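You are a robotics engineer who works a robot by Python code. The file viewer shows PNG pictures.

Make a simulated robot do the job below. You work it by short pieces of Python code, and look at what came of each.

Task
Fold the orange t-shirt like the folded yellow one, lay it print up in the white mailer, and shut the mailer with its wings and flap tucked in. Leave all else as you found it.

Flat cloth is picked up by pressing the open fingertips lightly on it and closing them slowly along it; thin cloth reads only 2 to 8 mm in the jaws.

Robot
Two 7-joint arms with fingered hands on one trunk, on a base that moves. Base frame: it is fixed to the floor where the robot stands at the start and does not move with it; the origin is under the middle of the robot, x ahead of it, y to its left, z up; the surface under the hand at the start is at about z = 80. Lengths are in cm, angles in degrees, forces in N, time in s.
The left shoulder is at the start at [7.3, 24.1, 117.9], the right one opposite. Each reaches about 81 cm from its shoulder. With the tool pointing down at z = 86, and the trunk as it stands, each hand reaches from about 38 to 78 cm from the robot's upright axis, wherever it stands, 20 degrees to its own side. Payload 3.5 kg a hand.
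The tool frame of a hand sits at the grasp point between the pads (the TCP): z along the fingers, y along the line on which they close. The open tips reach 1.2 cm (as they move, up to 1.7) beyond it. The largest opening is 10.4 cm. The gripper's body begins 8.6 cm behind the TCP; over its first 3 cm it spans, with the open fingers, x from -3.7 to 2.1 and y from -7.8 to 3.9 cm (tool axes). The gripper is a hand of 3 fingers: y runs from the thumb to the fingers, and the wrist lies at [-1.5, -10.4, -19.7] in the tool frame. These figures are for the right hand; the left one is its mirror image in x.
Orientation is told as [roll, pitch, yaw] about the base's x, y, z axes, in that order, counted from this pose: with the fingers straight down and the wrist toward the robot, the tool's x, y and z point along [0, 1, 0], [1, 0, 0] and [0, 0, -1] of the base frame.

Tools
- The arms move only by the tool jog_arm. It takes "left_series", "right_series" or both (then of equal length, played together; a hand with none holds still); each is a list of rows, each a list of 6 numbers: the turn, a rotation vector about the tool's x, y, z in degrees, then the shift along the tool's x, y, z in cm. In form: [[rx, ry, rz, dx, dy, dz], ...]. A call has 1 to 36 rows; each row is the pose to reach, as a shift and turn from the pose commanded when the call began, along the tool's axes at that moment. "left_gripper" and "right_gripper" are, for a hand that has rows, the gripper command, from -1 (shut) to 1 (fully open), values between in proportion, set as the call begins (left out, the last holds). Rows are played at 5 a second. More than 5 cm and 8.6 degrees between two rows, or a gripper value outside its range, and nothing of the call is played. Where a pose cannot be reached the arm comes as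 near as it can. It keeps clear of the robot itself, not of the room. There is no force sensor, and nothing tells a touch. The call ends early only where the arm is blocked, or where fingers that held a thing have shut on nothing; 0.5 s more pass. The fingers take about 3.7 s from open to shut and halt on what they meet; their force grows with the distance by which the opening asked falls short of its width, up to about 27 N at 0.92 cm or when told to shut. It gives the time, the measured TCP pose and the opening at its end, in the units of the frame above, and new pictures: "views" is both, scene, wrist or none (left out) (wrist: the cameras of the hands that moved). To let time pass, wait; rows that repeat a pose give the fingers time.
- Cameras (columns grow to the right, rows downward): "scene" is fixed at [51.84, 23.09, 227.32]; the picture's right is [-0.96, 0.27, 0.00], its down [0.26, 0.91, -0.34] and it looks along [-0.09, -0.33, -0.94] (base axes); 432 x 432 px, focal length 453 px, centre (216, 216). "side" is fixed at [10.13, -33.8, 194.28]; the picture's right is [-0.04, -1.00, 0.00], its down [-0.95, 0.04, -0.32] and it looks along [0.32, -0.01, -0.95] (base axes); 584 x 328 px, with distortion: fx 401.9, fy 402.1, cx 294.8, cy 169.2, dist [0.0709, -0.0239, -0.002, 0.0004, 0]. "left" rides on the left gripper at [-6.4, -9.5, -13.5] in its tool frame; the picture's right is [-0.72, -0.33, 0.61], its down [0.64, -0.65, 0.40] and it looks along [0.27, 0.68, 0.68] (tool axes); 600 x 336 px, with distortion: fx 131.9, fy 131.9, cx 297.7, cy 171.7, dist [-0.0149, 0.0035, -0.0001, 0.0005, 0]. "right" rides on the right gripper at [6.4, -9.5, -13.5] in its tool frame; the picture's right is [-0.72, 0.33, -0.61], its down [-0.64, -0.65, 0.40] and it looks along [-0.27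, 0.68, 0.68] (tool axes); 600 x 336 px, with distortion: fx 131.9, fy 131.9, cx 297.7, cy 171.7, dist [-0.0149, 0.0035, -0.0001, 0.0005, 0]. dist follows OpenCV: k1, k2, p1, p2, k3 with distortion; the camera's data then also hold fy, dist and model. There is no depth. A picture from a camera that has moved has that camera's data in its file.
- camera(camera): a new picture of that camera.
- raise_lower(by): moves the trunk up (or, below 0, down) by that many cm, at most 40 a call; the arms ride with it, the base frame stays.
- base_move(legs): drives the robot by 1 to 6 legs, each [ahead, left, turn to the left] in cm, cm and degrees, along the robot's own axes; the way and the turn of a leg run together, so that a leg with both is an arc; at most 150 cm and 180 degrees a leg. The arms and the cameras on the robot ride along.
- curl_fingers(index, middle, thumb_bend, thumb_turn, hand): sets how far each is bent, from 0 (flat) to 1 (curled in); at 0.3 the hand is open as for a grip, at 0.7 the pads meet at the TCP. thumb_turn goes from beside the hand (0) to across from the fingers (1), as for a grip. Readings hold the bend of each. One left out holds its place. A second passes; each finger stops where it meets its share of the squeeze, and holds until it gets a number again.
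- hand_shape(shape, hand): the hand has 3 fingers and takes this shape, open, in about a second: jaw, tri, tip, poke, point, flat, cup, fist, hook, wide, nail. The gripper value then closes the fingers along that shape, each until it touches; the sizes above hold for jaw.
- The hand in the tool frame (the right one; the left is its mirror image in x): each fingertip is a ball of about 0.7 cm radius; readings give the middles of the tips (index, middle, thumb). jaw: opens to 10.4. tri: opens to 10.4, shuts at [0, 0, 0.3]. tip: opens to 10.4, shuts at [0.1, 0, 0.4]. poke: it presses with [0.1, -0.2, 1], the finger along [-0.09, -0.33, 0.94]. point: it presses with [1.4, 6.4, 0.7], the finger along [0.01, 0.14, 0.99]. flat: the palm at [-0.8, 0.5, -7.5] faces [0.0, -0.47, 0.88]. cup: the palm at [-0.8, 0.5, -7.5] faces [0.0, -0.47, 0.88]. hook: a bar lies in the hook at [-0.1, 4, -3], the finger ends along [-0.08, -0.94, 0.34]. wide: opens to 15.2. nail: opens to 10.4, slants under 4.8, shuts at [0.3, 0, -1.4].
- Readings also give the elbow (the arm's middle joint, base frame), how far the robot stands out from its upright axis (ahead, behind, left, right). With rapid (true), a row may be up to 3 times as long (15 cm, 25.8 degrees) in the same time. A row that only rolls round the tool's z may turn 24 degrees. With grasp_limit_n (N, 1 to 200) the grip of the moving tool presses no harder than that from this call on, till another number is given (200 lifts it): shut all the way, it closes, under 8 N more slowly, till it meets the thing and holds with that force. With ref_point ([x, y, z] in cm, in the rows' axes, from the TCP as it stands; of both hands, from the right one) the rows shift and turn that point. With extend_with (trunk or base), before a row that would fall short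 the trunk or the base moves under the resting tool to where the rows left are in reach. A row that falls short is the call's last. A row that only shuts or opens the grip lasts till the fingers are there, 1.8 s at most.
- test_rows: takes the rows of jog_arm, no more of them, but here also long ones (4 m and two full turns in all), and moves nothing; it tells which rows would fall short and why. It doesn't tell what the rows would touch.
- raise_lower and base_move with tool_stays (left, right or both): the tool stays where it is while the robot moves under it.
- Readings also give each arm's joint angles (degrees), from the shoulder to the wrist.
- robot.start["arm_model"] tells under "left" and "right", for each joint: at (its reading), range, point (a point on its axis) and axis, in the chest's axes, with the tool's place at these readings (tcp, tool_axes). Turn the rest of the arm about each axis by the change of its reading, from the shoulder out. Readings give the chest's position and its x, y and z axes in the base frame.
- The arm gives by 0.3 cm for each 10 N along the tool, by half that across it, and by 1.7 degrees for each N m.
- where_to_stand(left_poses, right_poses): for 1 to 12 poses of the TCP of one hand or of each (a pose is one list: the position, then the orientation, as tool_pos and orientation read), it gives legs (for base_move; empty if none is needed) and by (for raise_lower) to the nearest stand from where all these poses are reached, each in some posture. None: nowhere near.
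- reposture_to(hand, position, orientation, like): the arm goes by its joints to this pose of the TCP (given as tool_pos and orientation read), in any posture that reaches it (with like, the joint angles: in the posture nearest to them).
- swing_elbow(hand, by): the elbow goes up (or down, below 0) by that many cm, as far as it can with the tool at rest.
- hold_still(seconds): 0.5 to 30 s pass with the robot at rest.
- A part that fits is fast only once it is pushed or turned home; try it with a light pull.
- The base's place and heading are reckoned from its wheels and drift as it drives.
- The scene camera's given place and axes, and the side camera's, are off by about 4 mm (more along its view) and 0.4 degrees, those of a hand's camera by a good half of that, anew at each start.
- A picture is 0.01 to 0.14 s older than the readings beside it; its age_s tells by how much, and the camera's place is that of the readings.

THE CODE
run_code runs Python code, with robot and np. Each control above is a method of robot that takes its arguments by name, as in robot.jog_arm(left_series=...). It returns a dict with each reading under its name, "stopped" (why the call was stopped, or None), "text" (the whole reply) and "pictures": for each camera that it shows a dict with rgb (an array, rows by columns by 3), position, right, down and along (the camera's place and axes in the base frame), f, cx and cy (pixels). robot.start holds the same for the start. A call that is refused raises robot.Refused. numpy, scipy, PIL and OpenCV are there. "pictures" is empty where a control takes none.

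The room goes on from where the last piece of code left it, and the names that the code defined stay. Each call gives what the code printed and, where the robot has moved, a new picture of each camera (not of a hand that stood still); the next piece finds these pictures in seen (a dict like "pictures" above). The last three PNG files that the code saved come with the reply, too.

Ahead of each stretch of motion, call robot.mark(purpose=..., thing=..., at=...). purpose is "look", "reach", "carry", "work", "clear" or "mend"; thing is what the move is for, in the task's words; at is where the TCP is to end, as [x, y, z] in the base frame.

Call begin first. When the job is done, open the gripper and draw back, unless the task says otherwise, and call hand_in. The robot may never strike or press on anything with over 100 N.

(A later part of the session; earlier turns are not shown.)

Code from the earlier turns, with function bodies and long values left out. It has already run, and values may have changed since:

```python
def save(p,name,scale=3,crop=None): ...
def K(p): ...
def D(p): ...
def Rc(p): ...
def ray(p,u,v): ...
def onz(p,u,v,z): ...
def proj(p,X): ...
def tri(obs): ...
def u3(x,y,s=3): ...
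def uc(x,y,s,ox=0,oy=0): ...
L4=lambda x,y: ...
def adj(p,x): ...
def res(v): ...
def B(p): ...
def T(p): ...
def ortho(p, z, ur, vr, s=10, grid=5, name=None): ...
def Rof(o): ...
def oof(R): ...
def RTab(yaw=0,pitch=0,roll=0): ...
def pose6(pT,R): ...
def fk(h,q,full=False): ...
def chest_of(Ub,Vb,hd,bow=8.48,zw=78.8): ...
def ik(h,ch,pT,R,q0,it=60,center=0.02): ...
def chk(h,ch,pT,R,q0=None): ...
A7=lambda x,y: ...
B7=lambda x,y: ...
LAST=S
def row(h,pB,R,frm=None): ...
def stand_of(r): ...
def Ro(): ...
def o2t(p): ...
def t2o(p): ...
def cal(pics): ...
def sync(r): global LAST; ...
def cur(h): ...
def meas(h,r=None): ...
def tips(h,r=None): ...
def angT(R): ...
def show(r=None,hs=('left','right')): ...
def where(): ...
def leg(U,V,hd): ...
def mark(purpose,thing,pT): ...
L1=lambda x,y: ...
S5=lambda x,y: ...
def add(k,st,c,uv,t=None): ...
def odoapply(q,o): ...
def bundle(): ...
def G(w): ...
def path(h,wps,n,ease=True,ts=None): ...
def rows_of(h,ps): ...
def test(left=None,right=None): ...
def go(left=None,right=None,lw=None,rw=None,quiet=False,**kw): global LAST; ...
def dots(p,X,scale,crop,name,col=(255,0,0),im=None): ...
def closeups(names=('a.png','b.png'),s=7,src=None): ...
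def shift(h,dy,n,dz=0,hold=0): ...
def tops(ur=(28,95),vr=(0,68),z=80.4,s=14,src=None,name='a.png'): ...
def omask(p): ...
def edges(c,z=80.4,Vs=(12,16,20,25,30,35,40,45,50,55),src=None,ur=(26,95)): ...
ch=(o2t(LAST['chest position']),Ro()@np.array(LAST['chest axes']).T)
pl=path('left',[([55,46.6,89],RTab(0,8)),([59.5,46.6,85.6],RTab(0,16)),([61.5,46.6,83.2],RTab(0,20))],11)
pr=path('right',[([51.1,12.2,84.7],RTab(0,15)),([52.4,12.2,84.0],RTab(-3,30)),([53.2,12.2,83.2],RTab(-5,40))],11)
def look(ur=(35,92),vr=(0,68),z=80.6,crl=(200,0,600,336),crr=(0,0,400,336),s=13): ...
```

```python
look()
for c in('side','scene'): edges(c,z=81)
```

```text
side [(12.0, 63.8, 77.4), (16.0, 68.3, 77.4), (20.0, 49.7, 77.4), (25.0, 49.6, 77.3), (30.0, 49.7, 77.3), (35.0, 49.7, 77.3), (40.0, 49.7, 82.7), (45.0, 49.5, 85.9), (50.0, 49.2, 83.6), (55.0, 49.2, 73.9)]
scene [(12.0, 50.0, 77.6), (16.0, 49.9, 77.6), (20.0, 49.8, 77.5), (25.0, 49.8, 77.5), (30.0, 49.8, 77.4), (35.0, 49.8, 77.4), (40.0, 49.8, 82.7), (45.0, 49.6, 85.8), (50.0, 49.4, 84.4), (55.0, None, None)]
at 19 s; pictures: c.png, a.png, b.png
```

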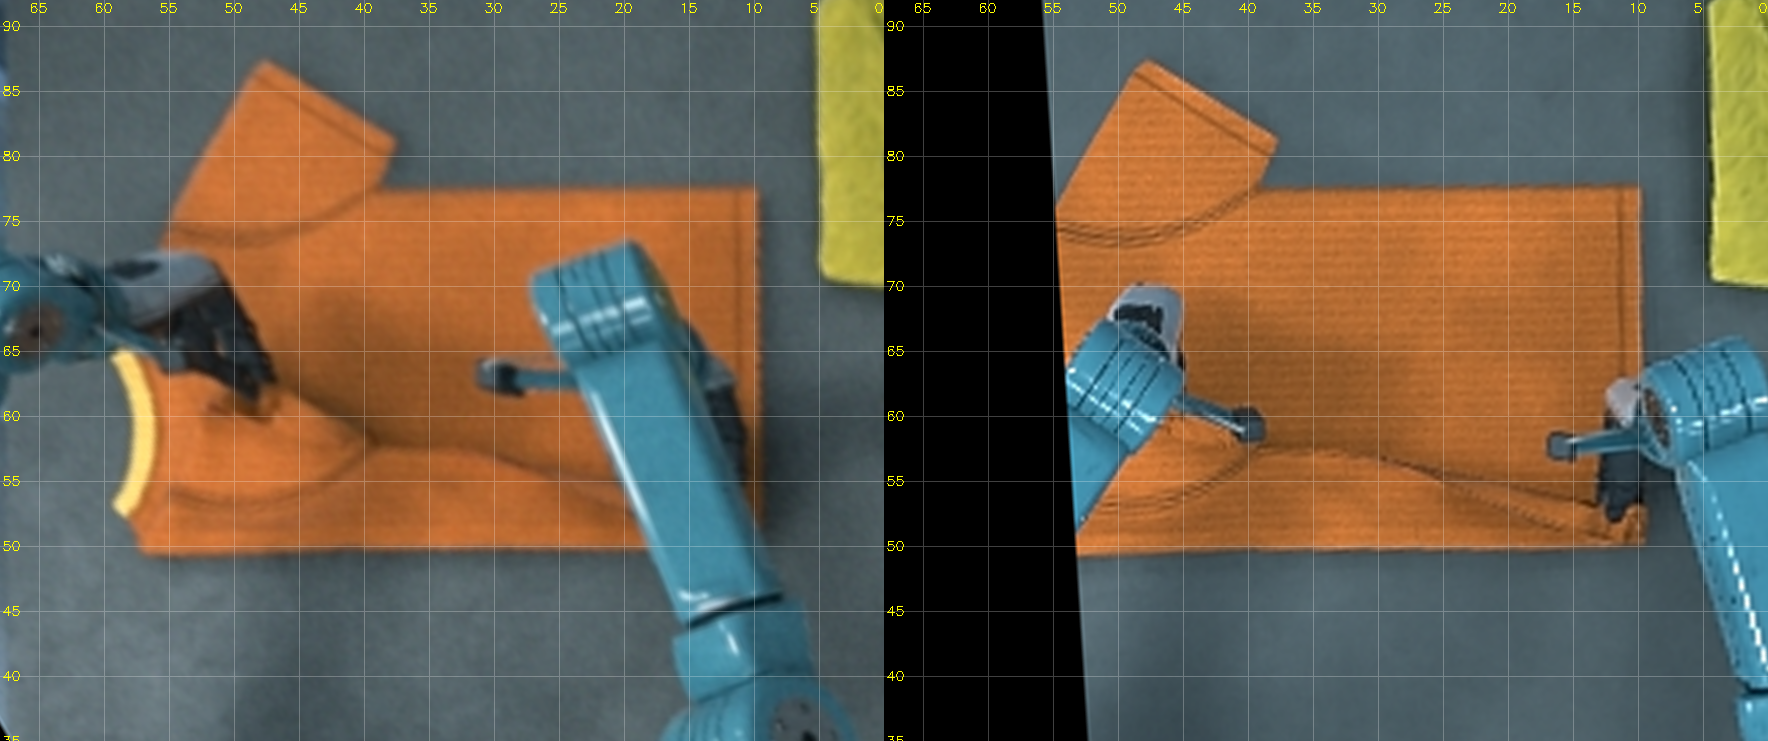

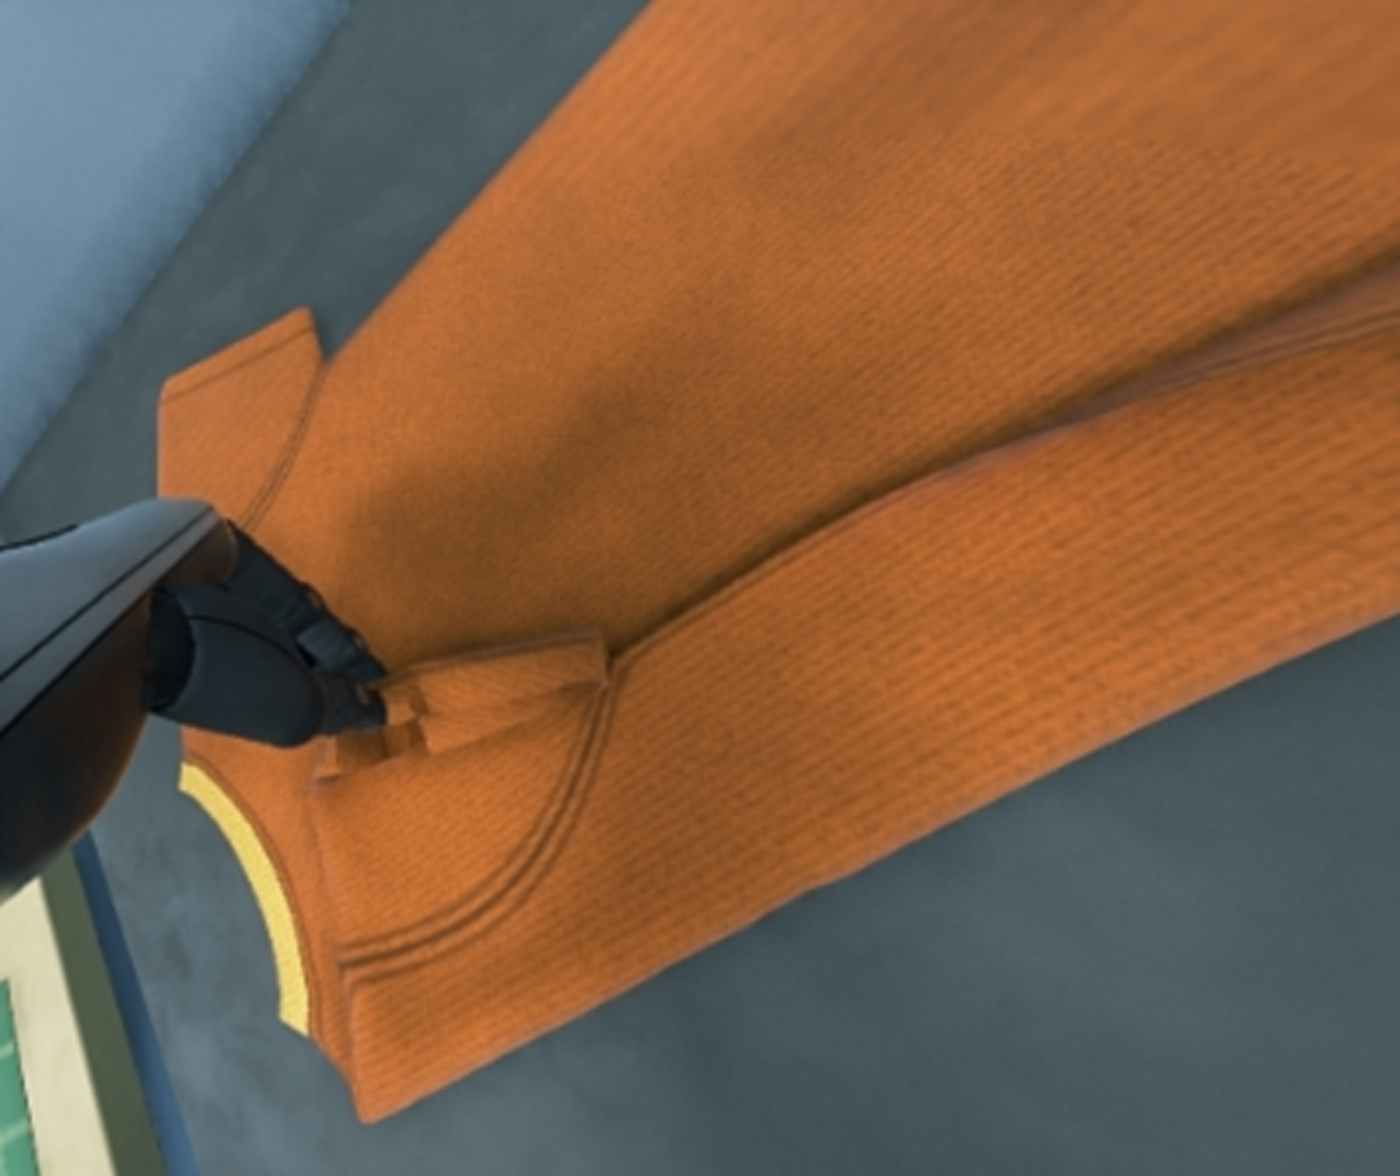

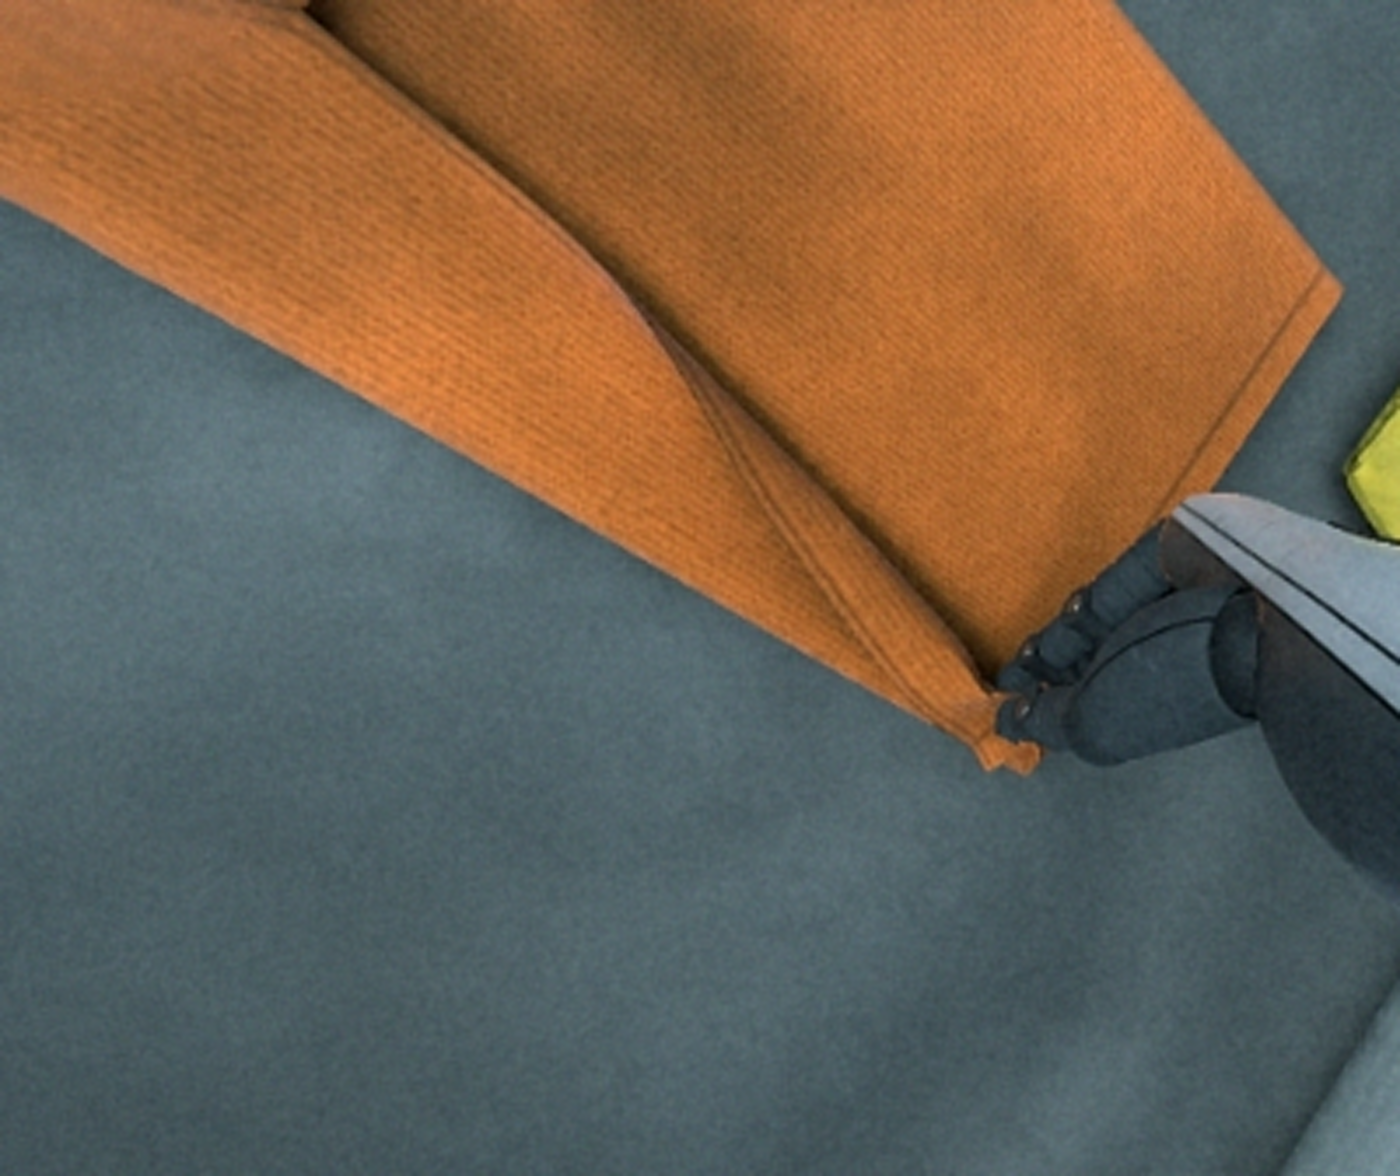

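```python
mark('clear','orange t-shirt',[62.5,46.6,83])
pl=path('left',[([62.5,46.6,83.0],RTab(0,20))],6,ease=False)
pr=path('right',[([54.2,12.2,83.2],RTab(-5,40))],6,ease=False)
r=go(pl,pr,3.6,3.6)
```

```text
t 21.0 stopped None chest z 118.19
left at [62.47 46.61 83.05] rpy [ 0.3 19.9 -0.1] lag [-0.03  0.01  0.05] w 3.57 bend [0.56, 0.56, 0.56, 1.0] elbow [ 34.  60. 108.] q [ 76.  15. -68.  49.  55. -73.  32.]
    tips tool [[-0.57, 2.53, 0.42], [1.15, 2.44, 0.44], [-0.05, -2.59, 0.29]] table [[64.71, 46.04, 81.79], [64.62, 47.76, 81.81], [59.94, 46.57, 83.66]]
right at [54.23 12.18 83.24] rpy [ 0.2 39.9 -4.8] lag [ 0.03 -0.02  0.04] w 3.66 bend [0.56, 0.56, 0.56, 1.0] elbow [ 32.   2. 104.] q [  66.   12.  -40.   52.   41. -100.   27.]
    tips tool [[0.56, 2.46, 0.49], [-1.08, 2.46, 0.47], [0.02, -2.61, 0.3]] table [[55.85, 12.61, 81.29], [55.72, 10.97, 81.3], [52.05, 12.39, 84.68]]
at 21 s; pictures: scene, right, left, side
```

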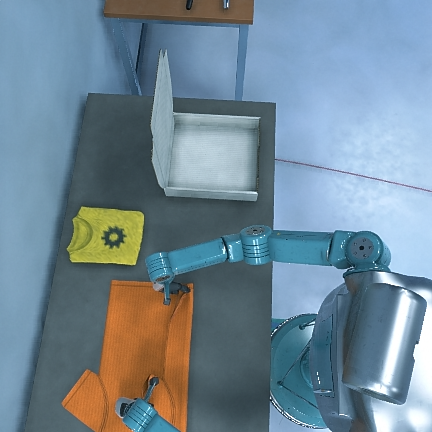

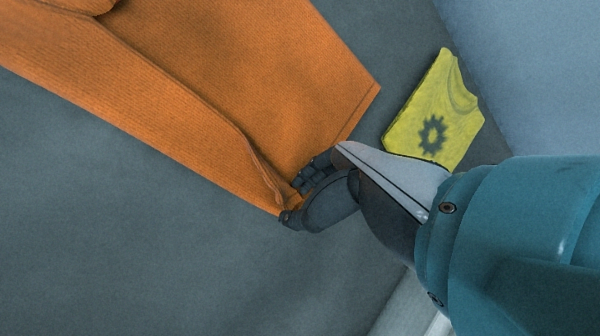

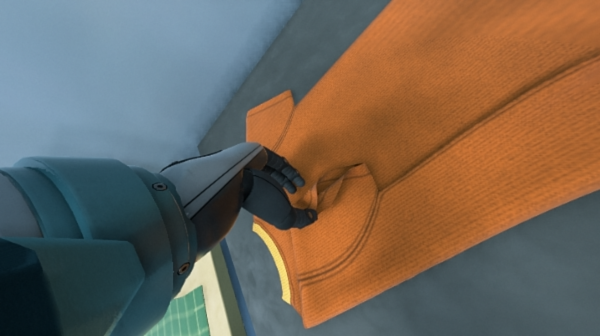

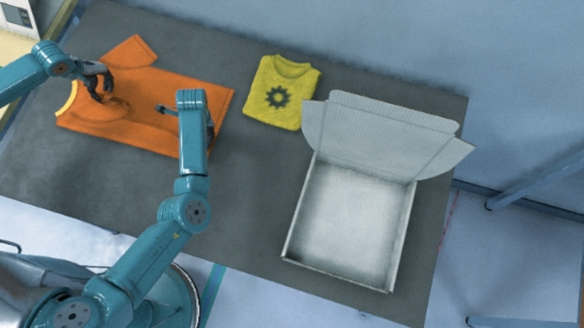

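```python
look()
for c in('side','scene'): edges(c,z=81)
```

```text
side [(12.0, 64.9, 77.4), (16.0, 69.7, 77.4), (20.0, 50.3, 77.3), (25.0, 50.2, 77.3), (30.0, 50.3, 77.3), (35.0, 50.2, 77.3), (40.0, 50.0, 82.7), (45.0, 49.8, 85.8), (50.0, 49.5, 83.6), (55.0, 49.5, 64.5)]
scene [(12.0, 50.7, 77.6), (16.0, 50.5, 77.6), (20.0, 50.4, 77.5), (25.0, 50.3, 77.5), (30.0, 50.3, 77.4), (35.0, 50.2, 77.4), (40.0, 50.1, 82.7), (45.0, 49.9, 85.8), (50.0, 49.6, 84.4), (55.0, None, None)]
at 21 s; pictures: c.png, a.png, b.png
```

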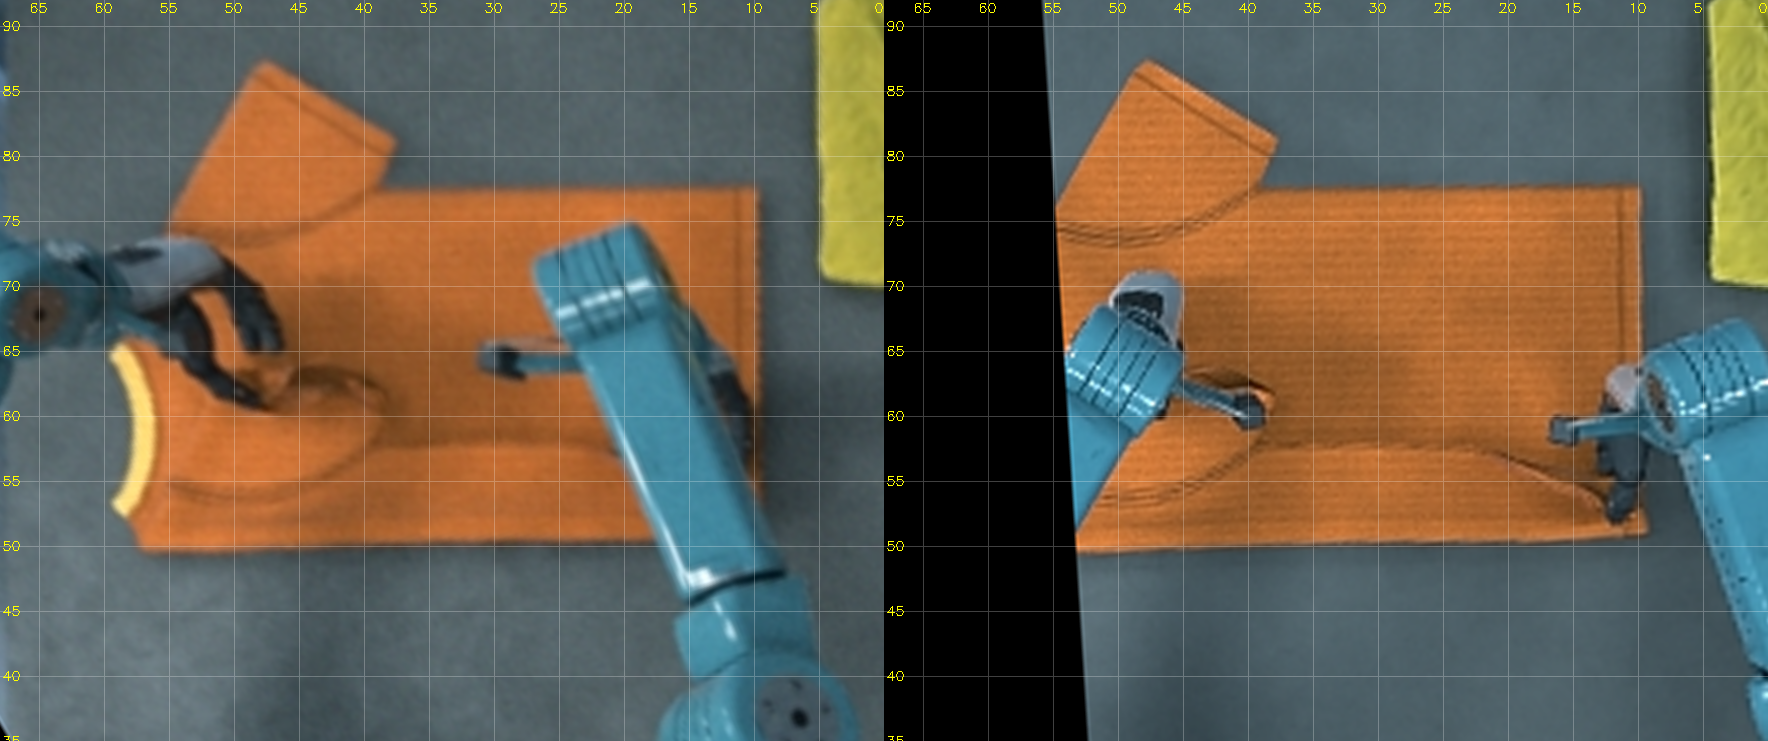

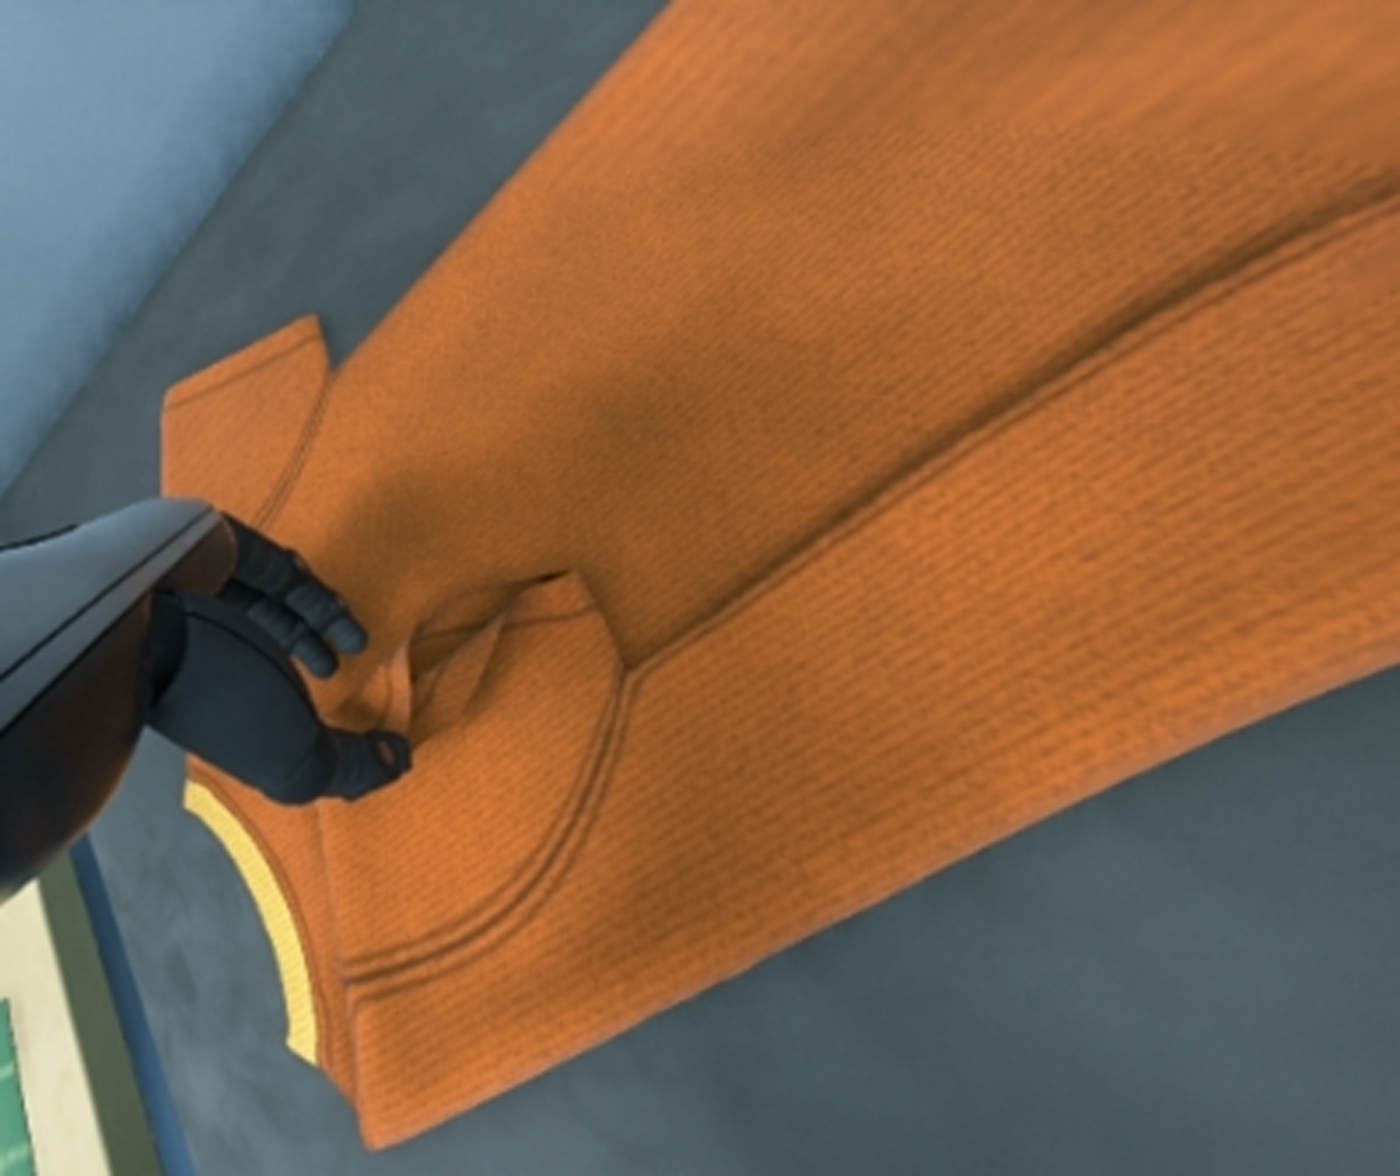

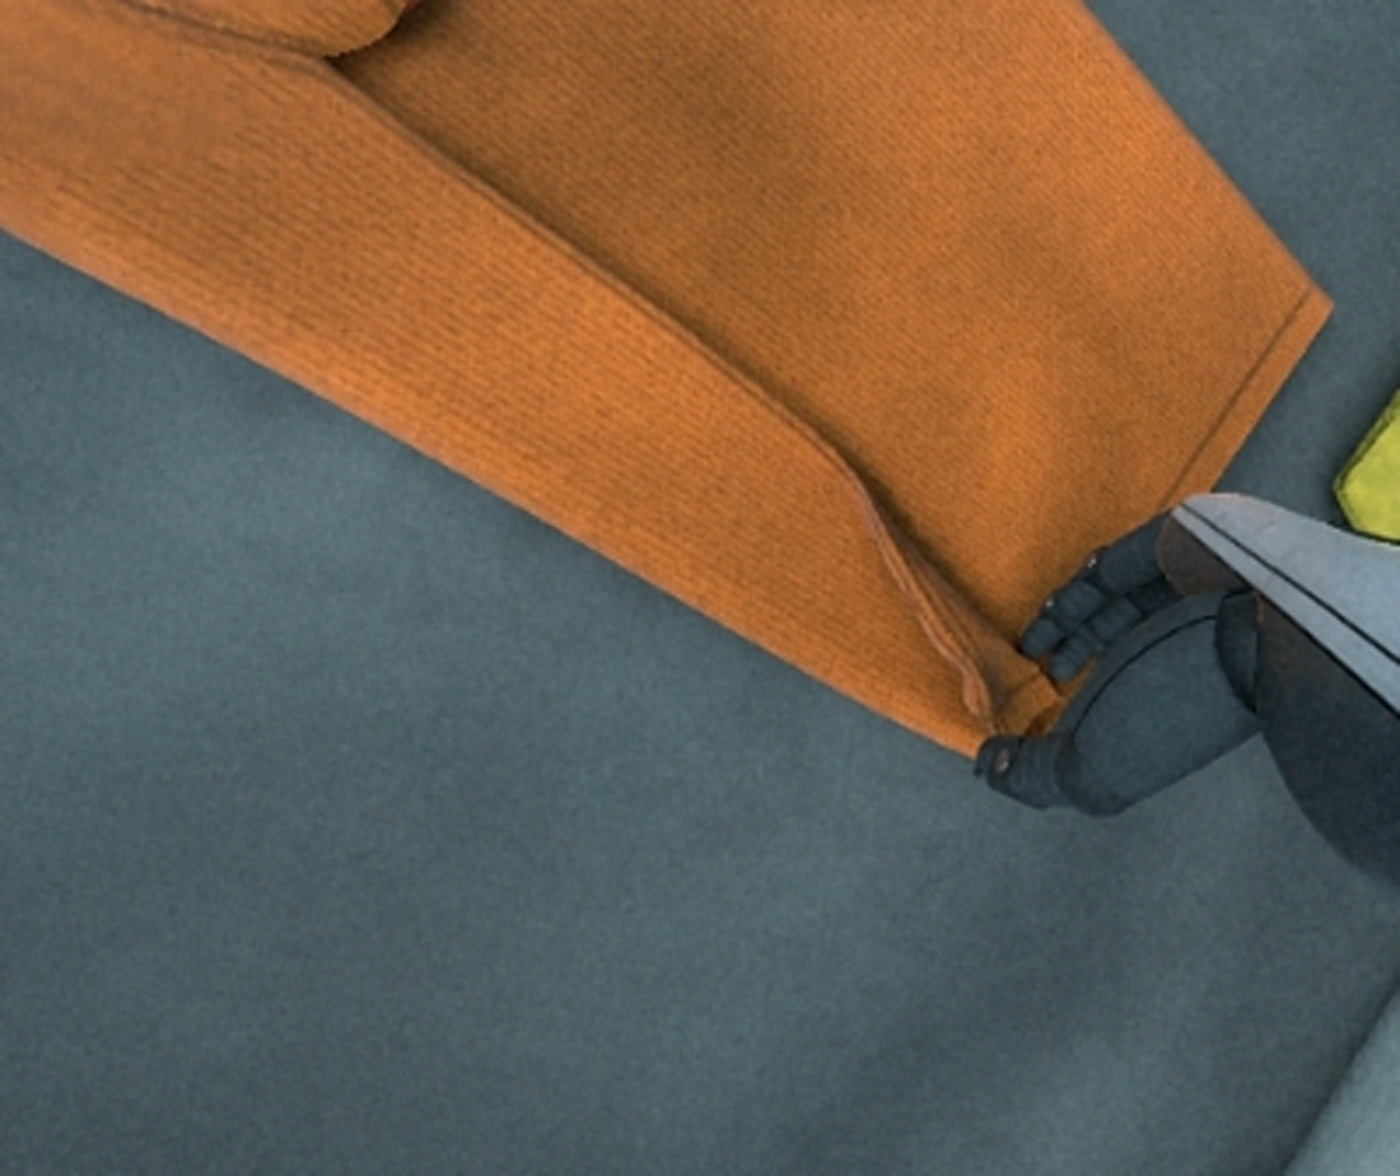

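```python
def snap(cs=('left','right','scene','side')):
    out={}
    for c in cs:
        r=robot.camera(camera=c);out.update(r['pictures'])
    print('t',r['time']);return out
Q=snap()
save(Q['left'],'a.png',8,(250,130,410,260));save(Q['right'],'b.png',9,(210,120,340,240));save(Q['scene'],'c.png',14,(145,265,215,335))
```

```text
Traceback (most recent call last):
  File "code27", line 7, in <module>
    Q=snap()
  File "code27", line 6, in snap
    print('t',r['time']);return out
              ~^^^^^^^^
KeyError: 'time'
at 21 s; pictures: none, as the robot has not moved
```

```python
def snap(cs=('left','right','scene','side')):
    out={}
    for c in cs:
        r=robot.camera(camera=c);out.update(r['pictures'])
    return out
Q=snap()
save(Q['left'],'a.png',8,(250,130,410,260));save(Q['right'],'b.png',9,(210,120,340,240));save(Q['scene'],'c.png',14,(145,265,215,335))
```

```text
at 21 s; pictures: a.png, b.png, c.png
```

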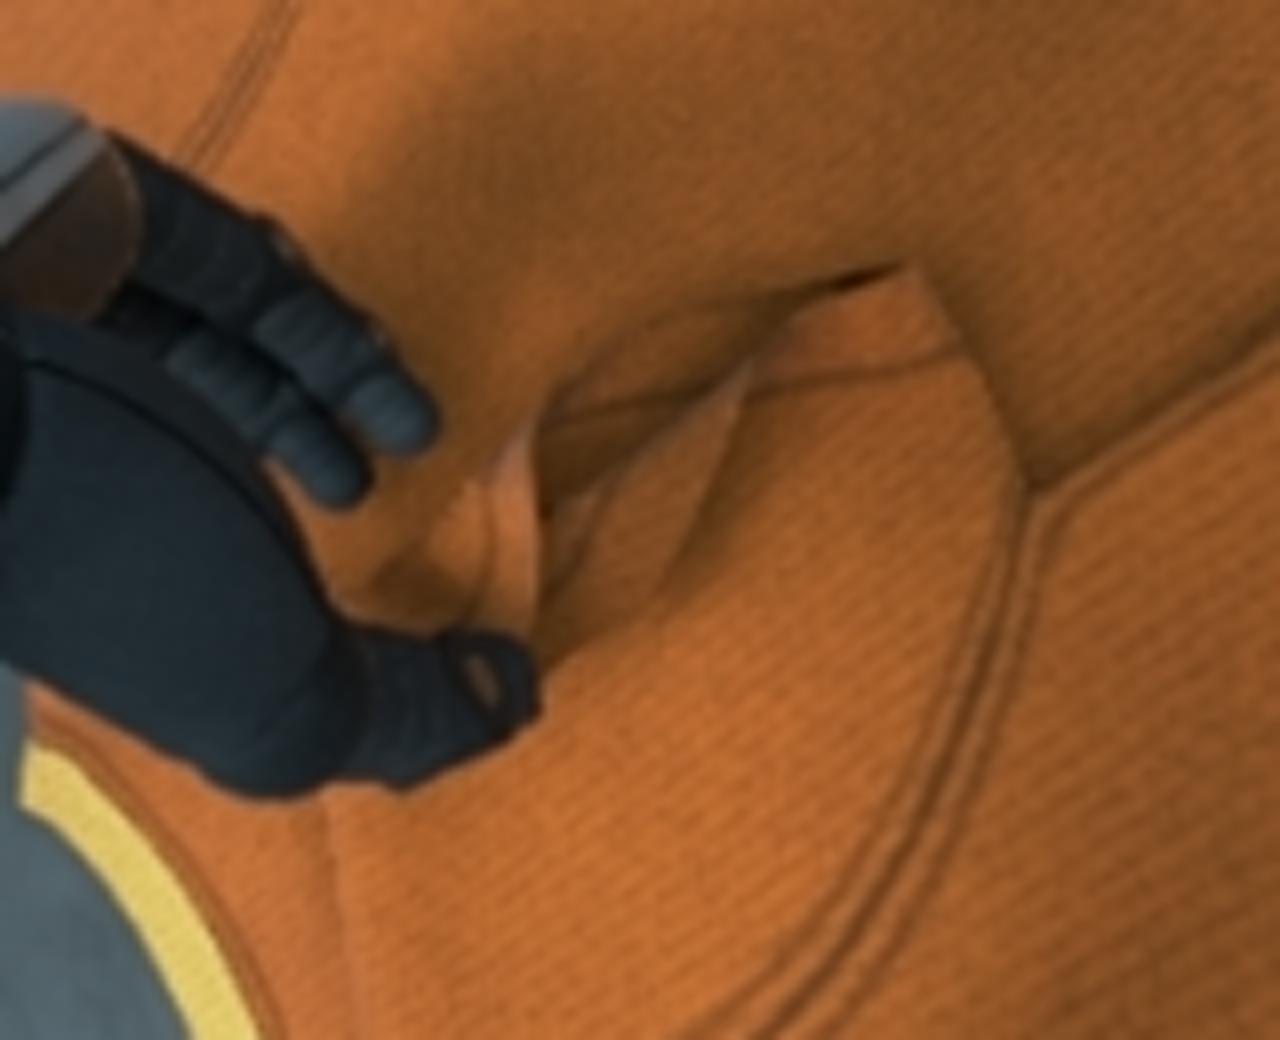

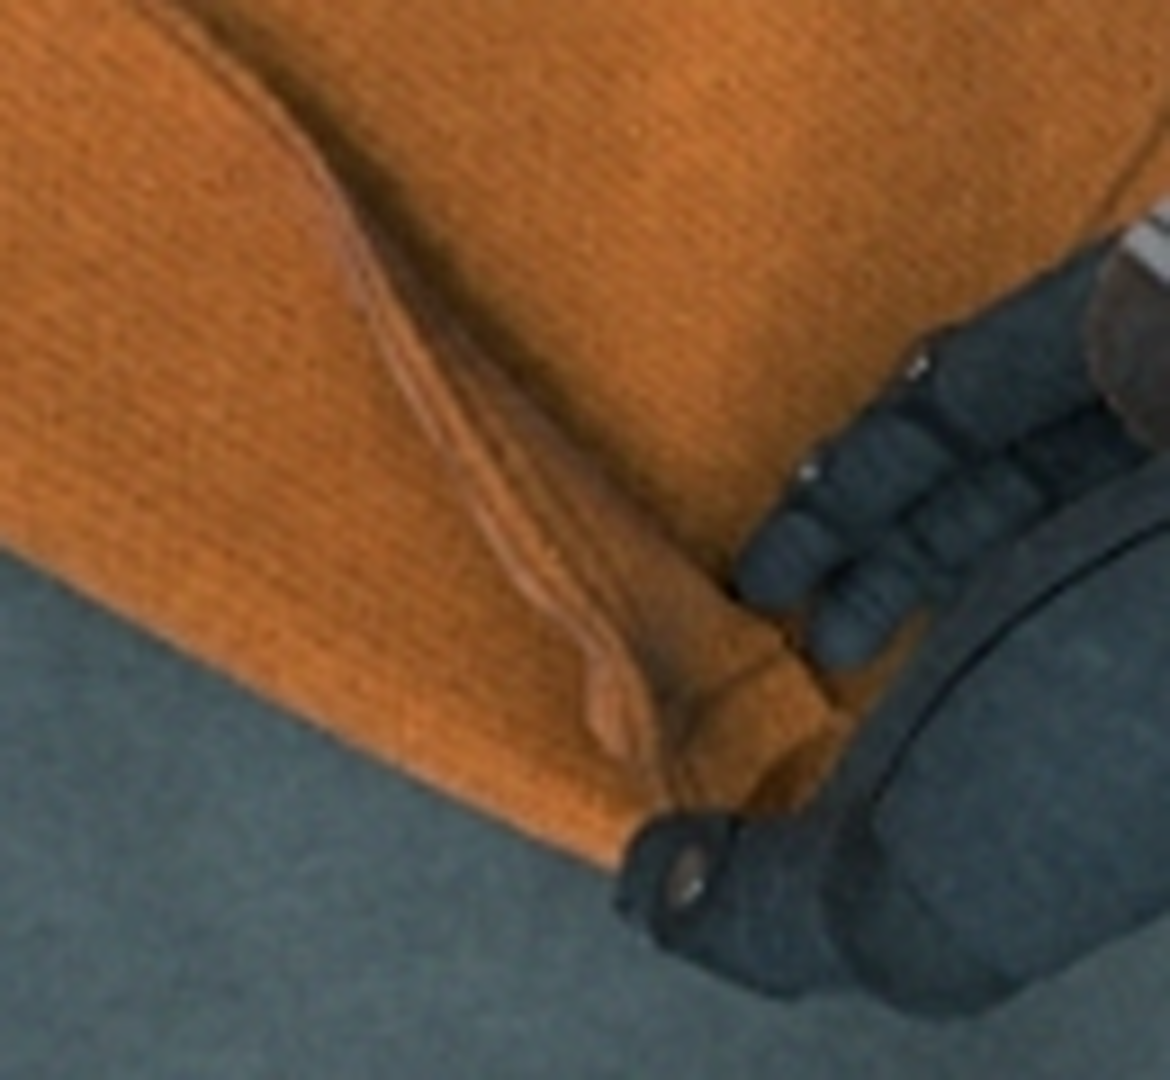

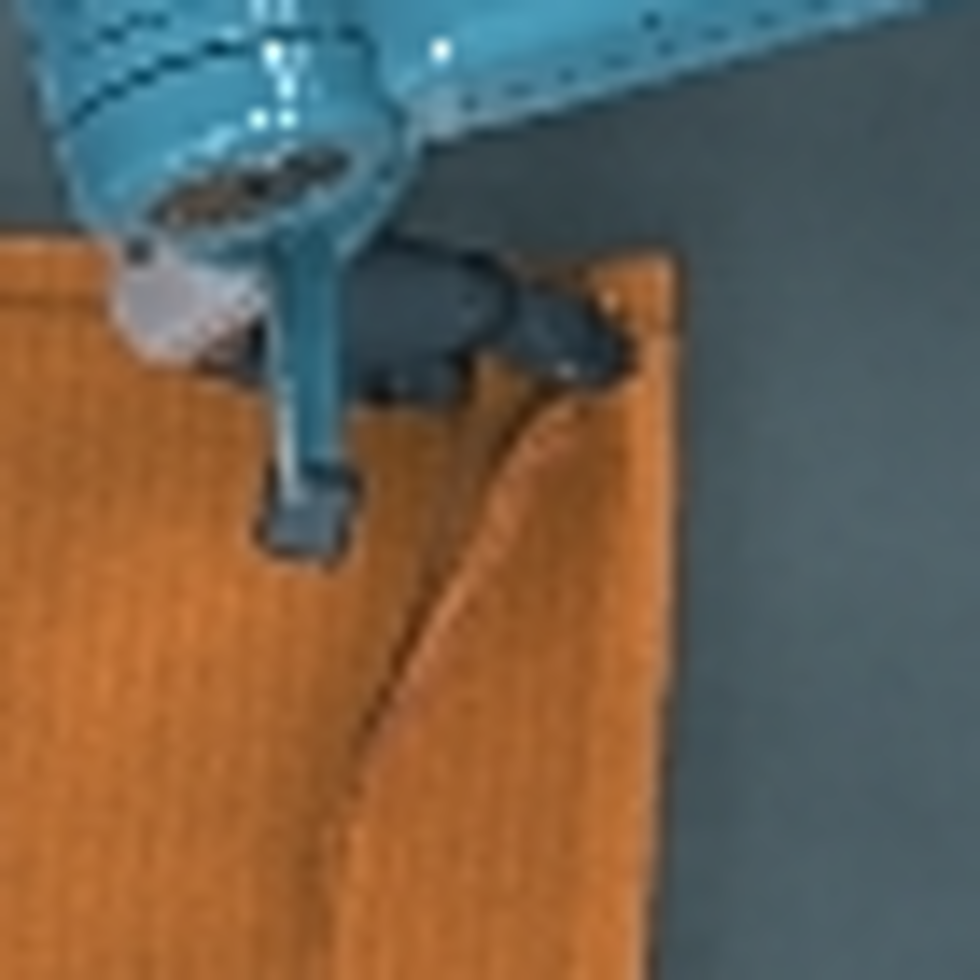

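```python
CQ=cal(Q)
def along(c,uv,zs=(81,82,83,84),C=None):
    print(c,np.round(uv,1),[T(onz((C or CQ)[c],*uv,z)).round(1).tolist() for z in zs])
for uv in((660,800),(610,660),(520,570),(430,410),(340,200),(850,715),(740,600),(620,870),(300,715)): along('right',uc(*uv,9,210,120))
for uv in((575,405),(510,480),(440,610),(360,770),(672,257)): along('scene',uc(*uv,14,145,265))
for uv in((530,420),(535,620),(660,590),(750,370),(905,265),(400,560)): along('left',uc(*uv,8,250,130))
save(Q['side'],'a.png',16,(75,75,145,135))
```

```text
right [282.9 208.4] [[51.8, 11.7, 81.0], [52.0, 12.1, 82.0], [52.3, 12.4, 83.0], [52.5, 12.8, 84.0]]
right [277.3 192.9] [[53.3, 13.8, 81.0], [53.4, 14.0, 82.0], [53.6, 14.3, 83.0], [53.7, 14.5, 84.0]]
right [267.3 182.9] [[53.7, 15.8, 81.0], [53.8, 15.9, 82.0], [54.0, 16.1, 83.0], [54.1, 16.2, 84.0]]
right [257.3 165.1] [[55.0, 18.3, 81.0], [55.0, 18.3, 82.0], [55.1, 18.3, 83.0], [55.2, 18.3, 84.0]]
right [247.3 141.8] [[56.7, 21.1, 81.0], [56.7, 20.9, 82.0], [56.7, 20.8, 83.0], [56.7, 20.6, 84.0]]
right [304. 199.] [[54.7, 9.8, 81.0], [54.8, 10.2, 82.0], [54.8, 10.7, 83.0], [54.9, 11.2, 84.0]]
right [291.8 186.2] [[55.2, 12.6, 81.0], [55.3, 12.9, 82.0], [55.3, 13.2, 83.0], [55.4, 13.5, 84.0]]
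right [278.4 216.2] [[50.5, 11.6, 81.0], [50.8, 11.9, 82.0], [51.1, 12.3, 83.0], [51.4, 12.7, 84.0]]
right [242.9 199. ] [[50.1, 17.2, 81.0], [50.4, 17.3, 82.0], [50.7, 17.3, 83.0], [51.1, 17.4, 84.0]]
scene [185.6 293.5] [[53.0, 13.0, 81.0], [52.9, 13.1, 82.0], [52.8, 13.3, 83.0], [52.7, 13.5, 84.0]]
scene [181.  298.8] [[54.3, 14.8, 81.0], [54.2, 14.9, 82.0], [54.1, 15.1, 83.0], [54.0, 15.3, 84.0]]
scene [176.  308.1] [[55.6, 17.8, 81.0], [55.5, 18.0, 82.0], [55.4, 18.1, 83.0], [55.3, 18.3, 84.0]]
scene [170.2 319.5] [[57.1, 21.5, 81.0], [57.0, 21.6, 82.0], [56.9, 21.7, 83.0], [56.8, 21.9, 84.0]]
scene [192.5 282.9] [[51.0, 9.4, 81.0], [50.9, 9.6, 82.0], [50.9, 9.8, 83.0], [50.8, 10.0, 84.0]]
left [315.8 182.1] [[63.5, 44.4, 81.0], [63.2, 44.1, 82.0], [62.9, 43.9, 83.0], [62.6, 43.6, 84.0]]
left [316.4 207.1] [[60.7, 46.4, 81.0], [60.5, 46.1, 82.0], [60.4, 45.7, 83.0], [60.3, 45.4, 84.0]]
left [332.1 203.3] [[59.9, 44.3, 81.0], [59.8, 44.1, 82.0], [59.7, 43.8, 83.0], [59.6, 43.6, 84.0]]
left [343.3 175.8] [[61.8, 40.9, 81.0], [61.6, 40.8, 82.0], [61.4, 40.8, 83.0], [61.2, 40.7, 84.0]]
left [362.7 162.7] [[61.6, 38.0, 81.0], [61.4, 38.1, 82.0], [61.2, 38.2, 83.0], [61.0, 38.4, 84.0]]
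left [299.6 199.6] [[63.0, 48.0, 81.0], [62.8, 47.5, 82.0], [62.5, 47.1, 83.0], [62.2, 46.7, 84.0]]
at 21 s; pictures: a.png
```

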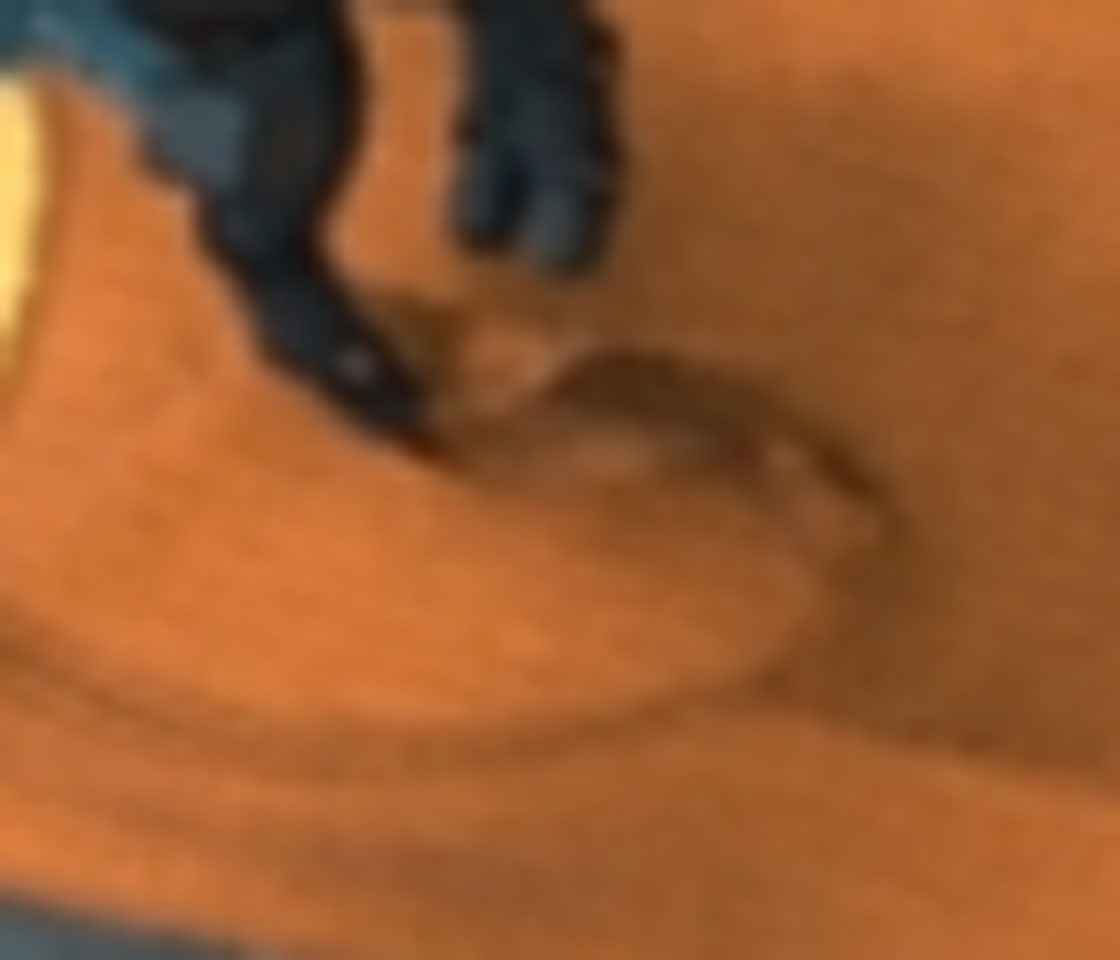

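```python
def by(pt,tool,R): return (np.array(pt,float)-T(R@np.array(tool,float)),R)
th=(0,-2.6,0.3)
pl=path('left',[by([58.3,45.6,83.0],th,RTab(0,8)),by([58.6,45.2,81.8],th,RTab(0,-3)),by([62,45.6,81.8],th,RTab(0,-8)),by([66.3,46.4,81.7],th,RTab(0,-14)),by([67.3,46.5,85],th,RTab(0,-16))],18,ts=[1,2,3.2,4.6,5.6])
pr=path('right',[by([50.6,12.9,83.9],th,RTab(-3,24)),by([50.9,13,82.9],th,RTab(0,8)),by([54,12.4,82.5],th,RTab(0,-2)),by([57.6,11.8,81.8],th,RTab(0,-10)),by([58.6,11.8,85],th,RTab(0,-12))],18,ts=[1,2,3.2,4.6,5.6])
if test(pl,pr):
    mark('work','orange t-shirt',pl[-1][0]);r=go(pl,pr)
    seen=snap();look()
    for c in('side','scene'): edges(c,z=81)
```

```text
['every row is in reach']
t 25.1 stopped None chest z 118.19
left at [69.66 46.47 86.04] rpy [ -0.  -15.9  -0.1] lag [-0.05 -0.03  0.03] w 3.57 bend [0.56, 0.56, 0.56, 1.0] elbow [ 32.  64. 105.] q [ 70.  24. -72.  69.  21. -50.  59.]
    tips tool [[-0.57, 2.53, 0.42], [1.15, 2.44, 0.44], [-0.05, -2.59, 0.29]] table [[72.21, 45.9, 86.33], [72.13, 47.62, 86.29], [67.25, 46.43, 85.05]]
right at [61.05 11.79 85.88] rpy [  0.2 -11.8  -0. ] lag [-0.03 -0.01  0.05] w 3.66 bend [0.56, 0.56, 0.56, 1.0] elbow [25. -6. 98.] q [ 47.  27. -42.  94.  14. -68.  42.]
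    tips tool [[0.56, 2.46, 0.49], [-1.07, 2.61, 0.43], [0.02, -2.61, 0.3]] table [[63.56, 12.35, 85.91], [63.69, 10.71, 85.99], [58.56, 11.81, 85.05]]
side [(12.0, 52.1, 77.4), (16.0, 69.6, 77.4), (20.0, 66.2, 77.4), (25.0, 54.8, 77.4), (30.0, 50.5, 77.3), (35.0, 50.4, 77.3), (40.0, 50.3, 82.8), (45.0, 50.0, 85.9), (50.0, 49.8, 83.6), (55.0, 49.6, 68.5)]
scene [(12.0, 52.2, 77.6), (16.0, 51.7, 77.6), (20.0, 51.3, 77.5), (25.0, 51.0, 77.5), (30.0, 50.7, 77.5), (35.0, 50.5, 77.4), (40.0, 50.3, 82.7), (45.0, 50.1, 85.7), (50.0, 74.0, 84.4), (55.0, None, None)]
at 25 s; pictures: scene, right, left, side, c.png, a.png, b.png
```

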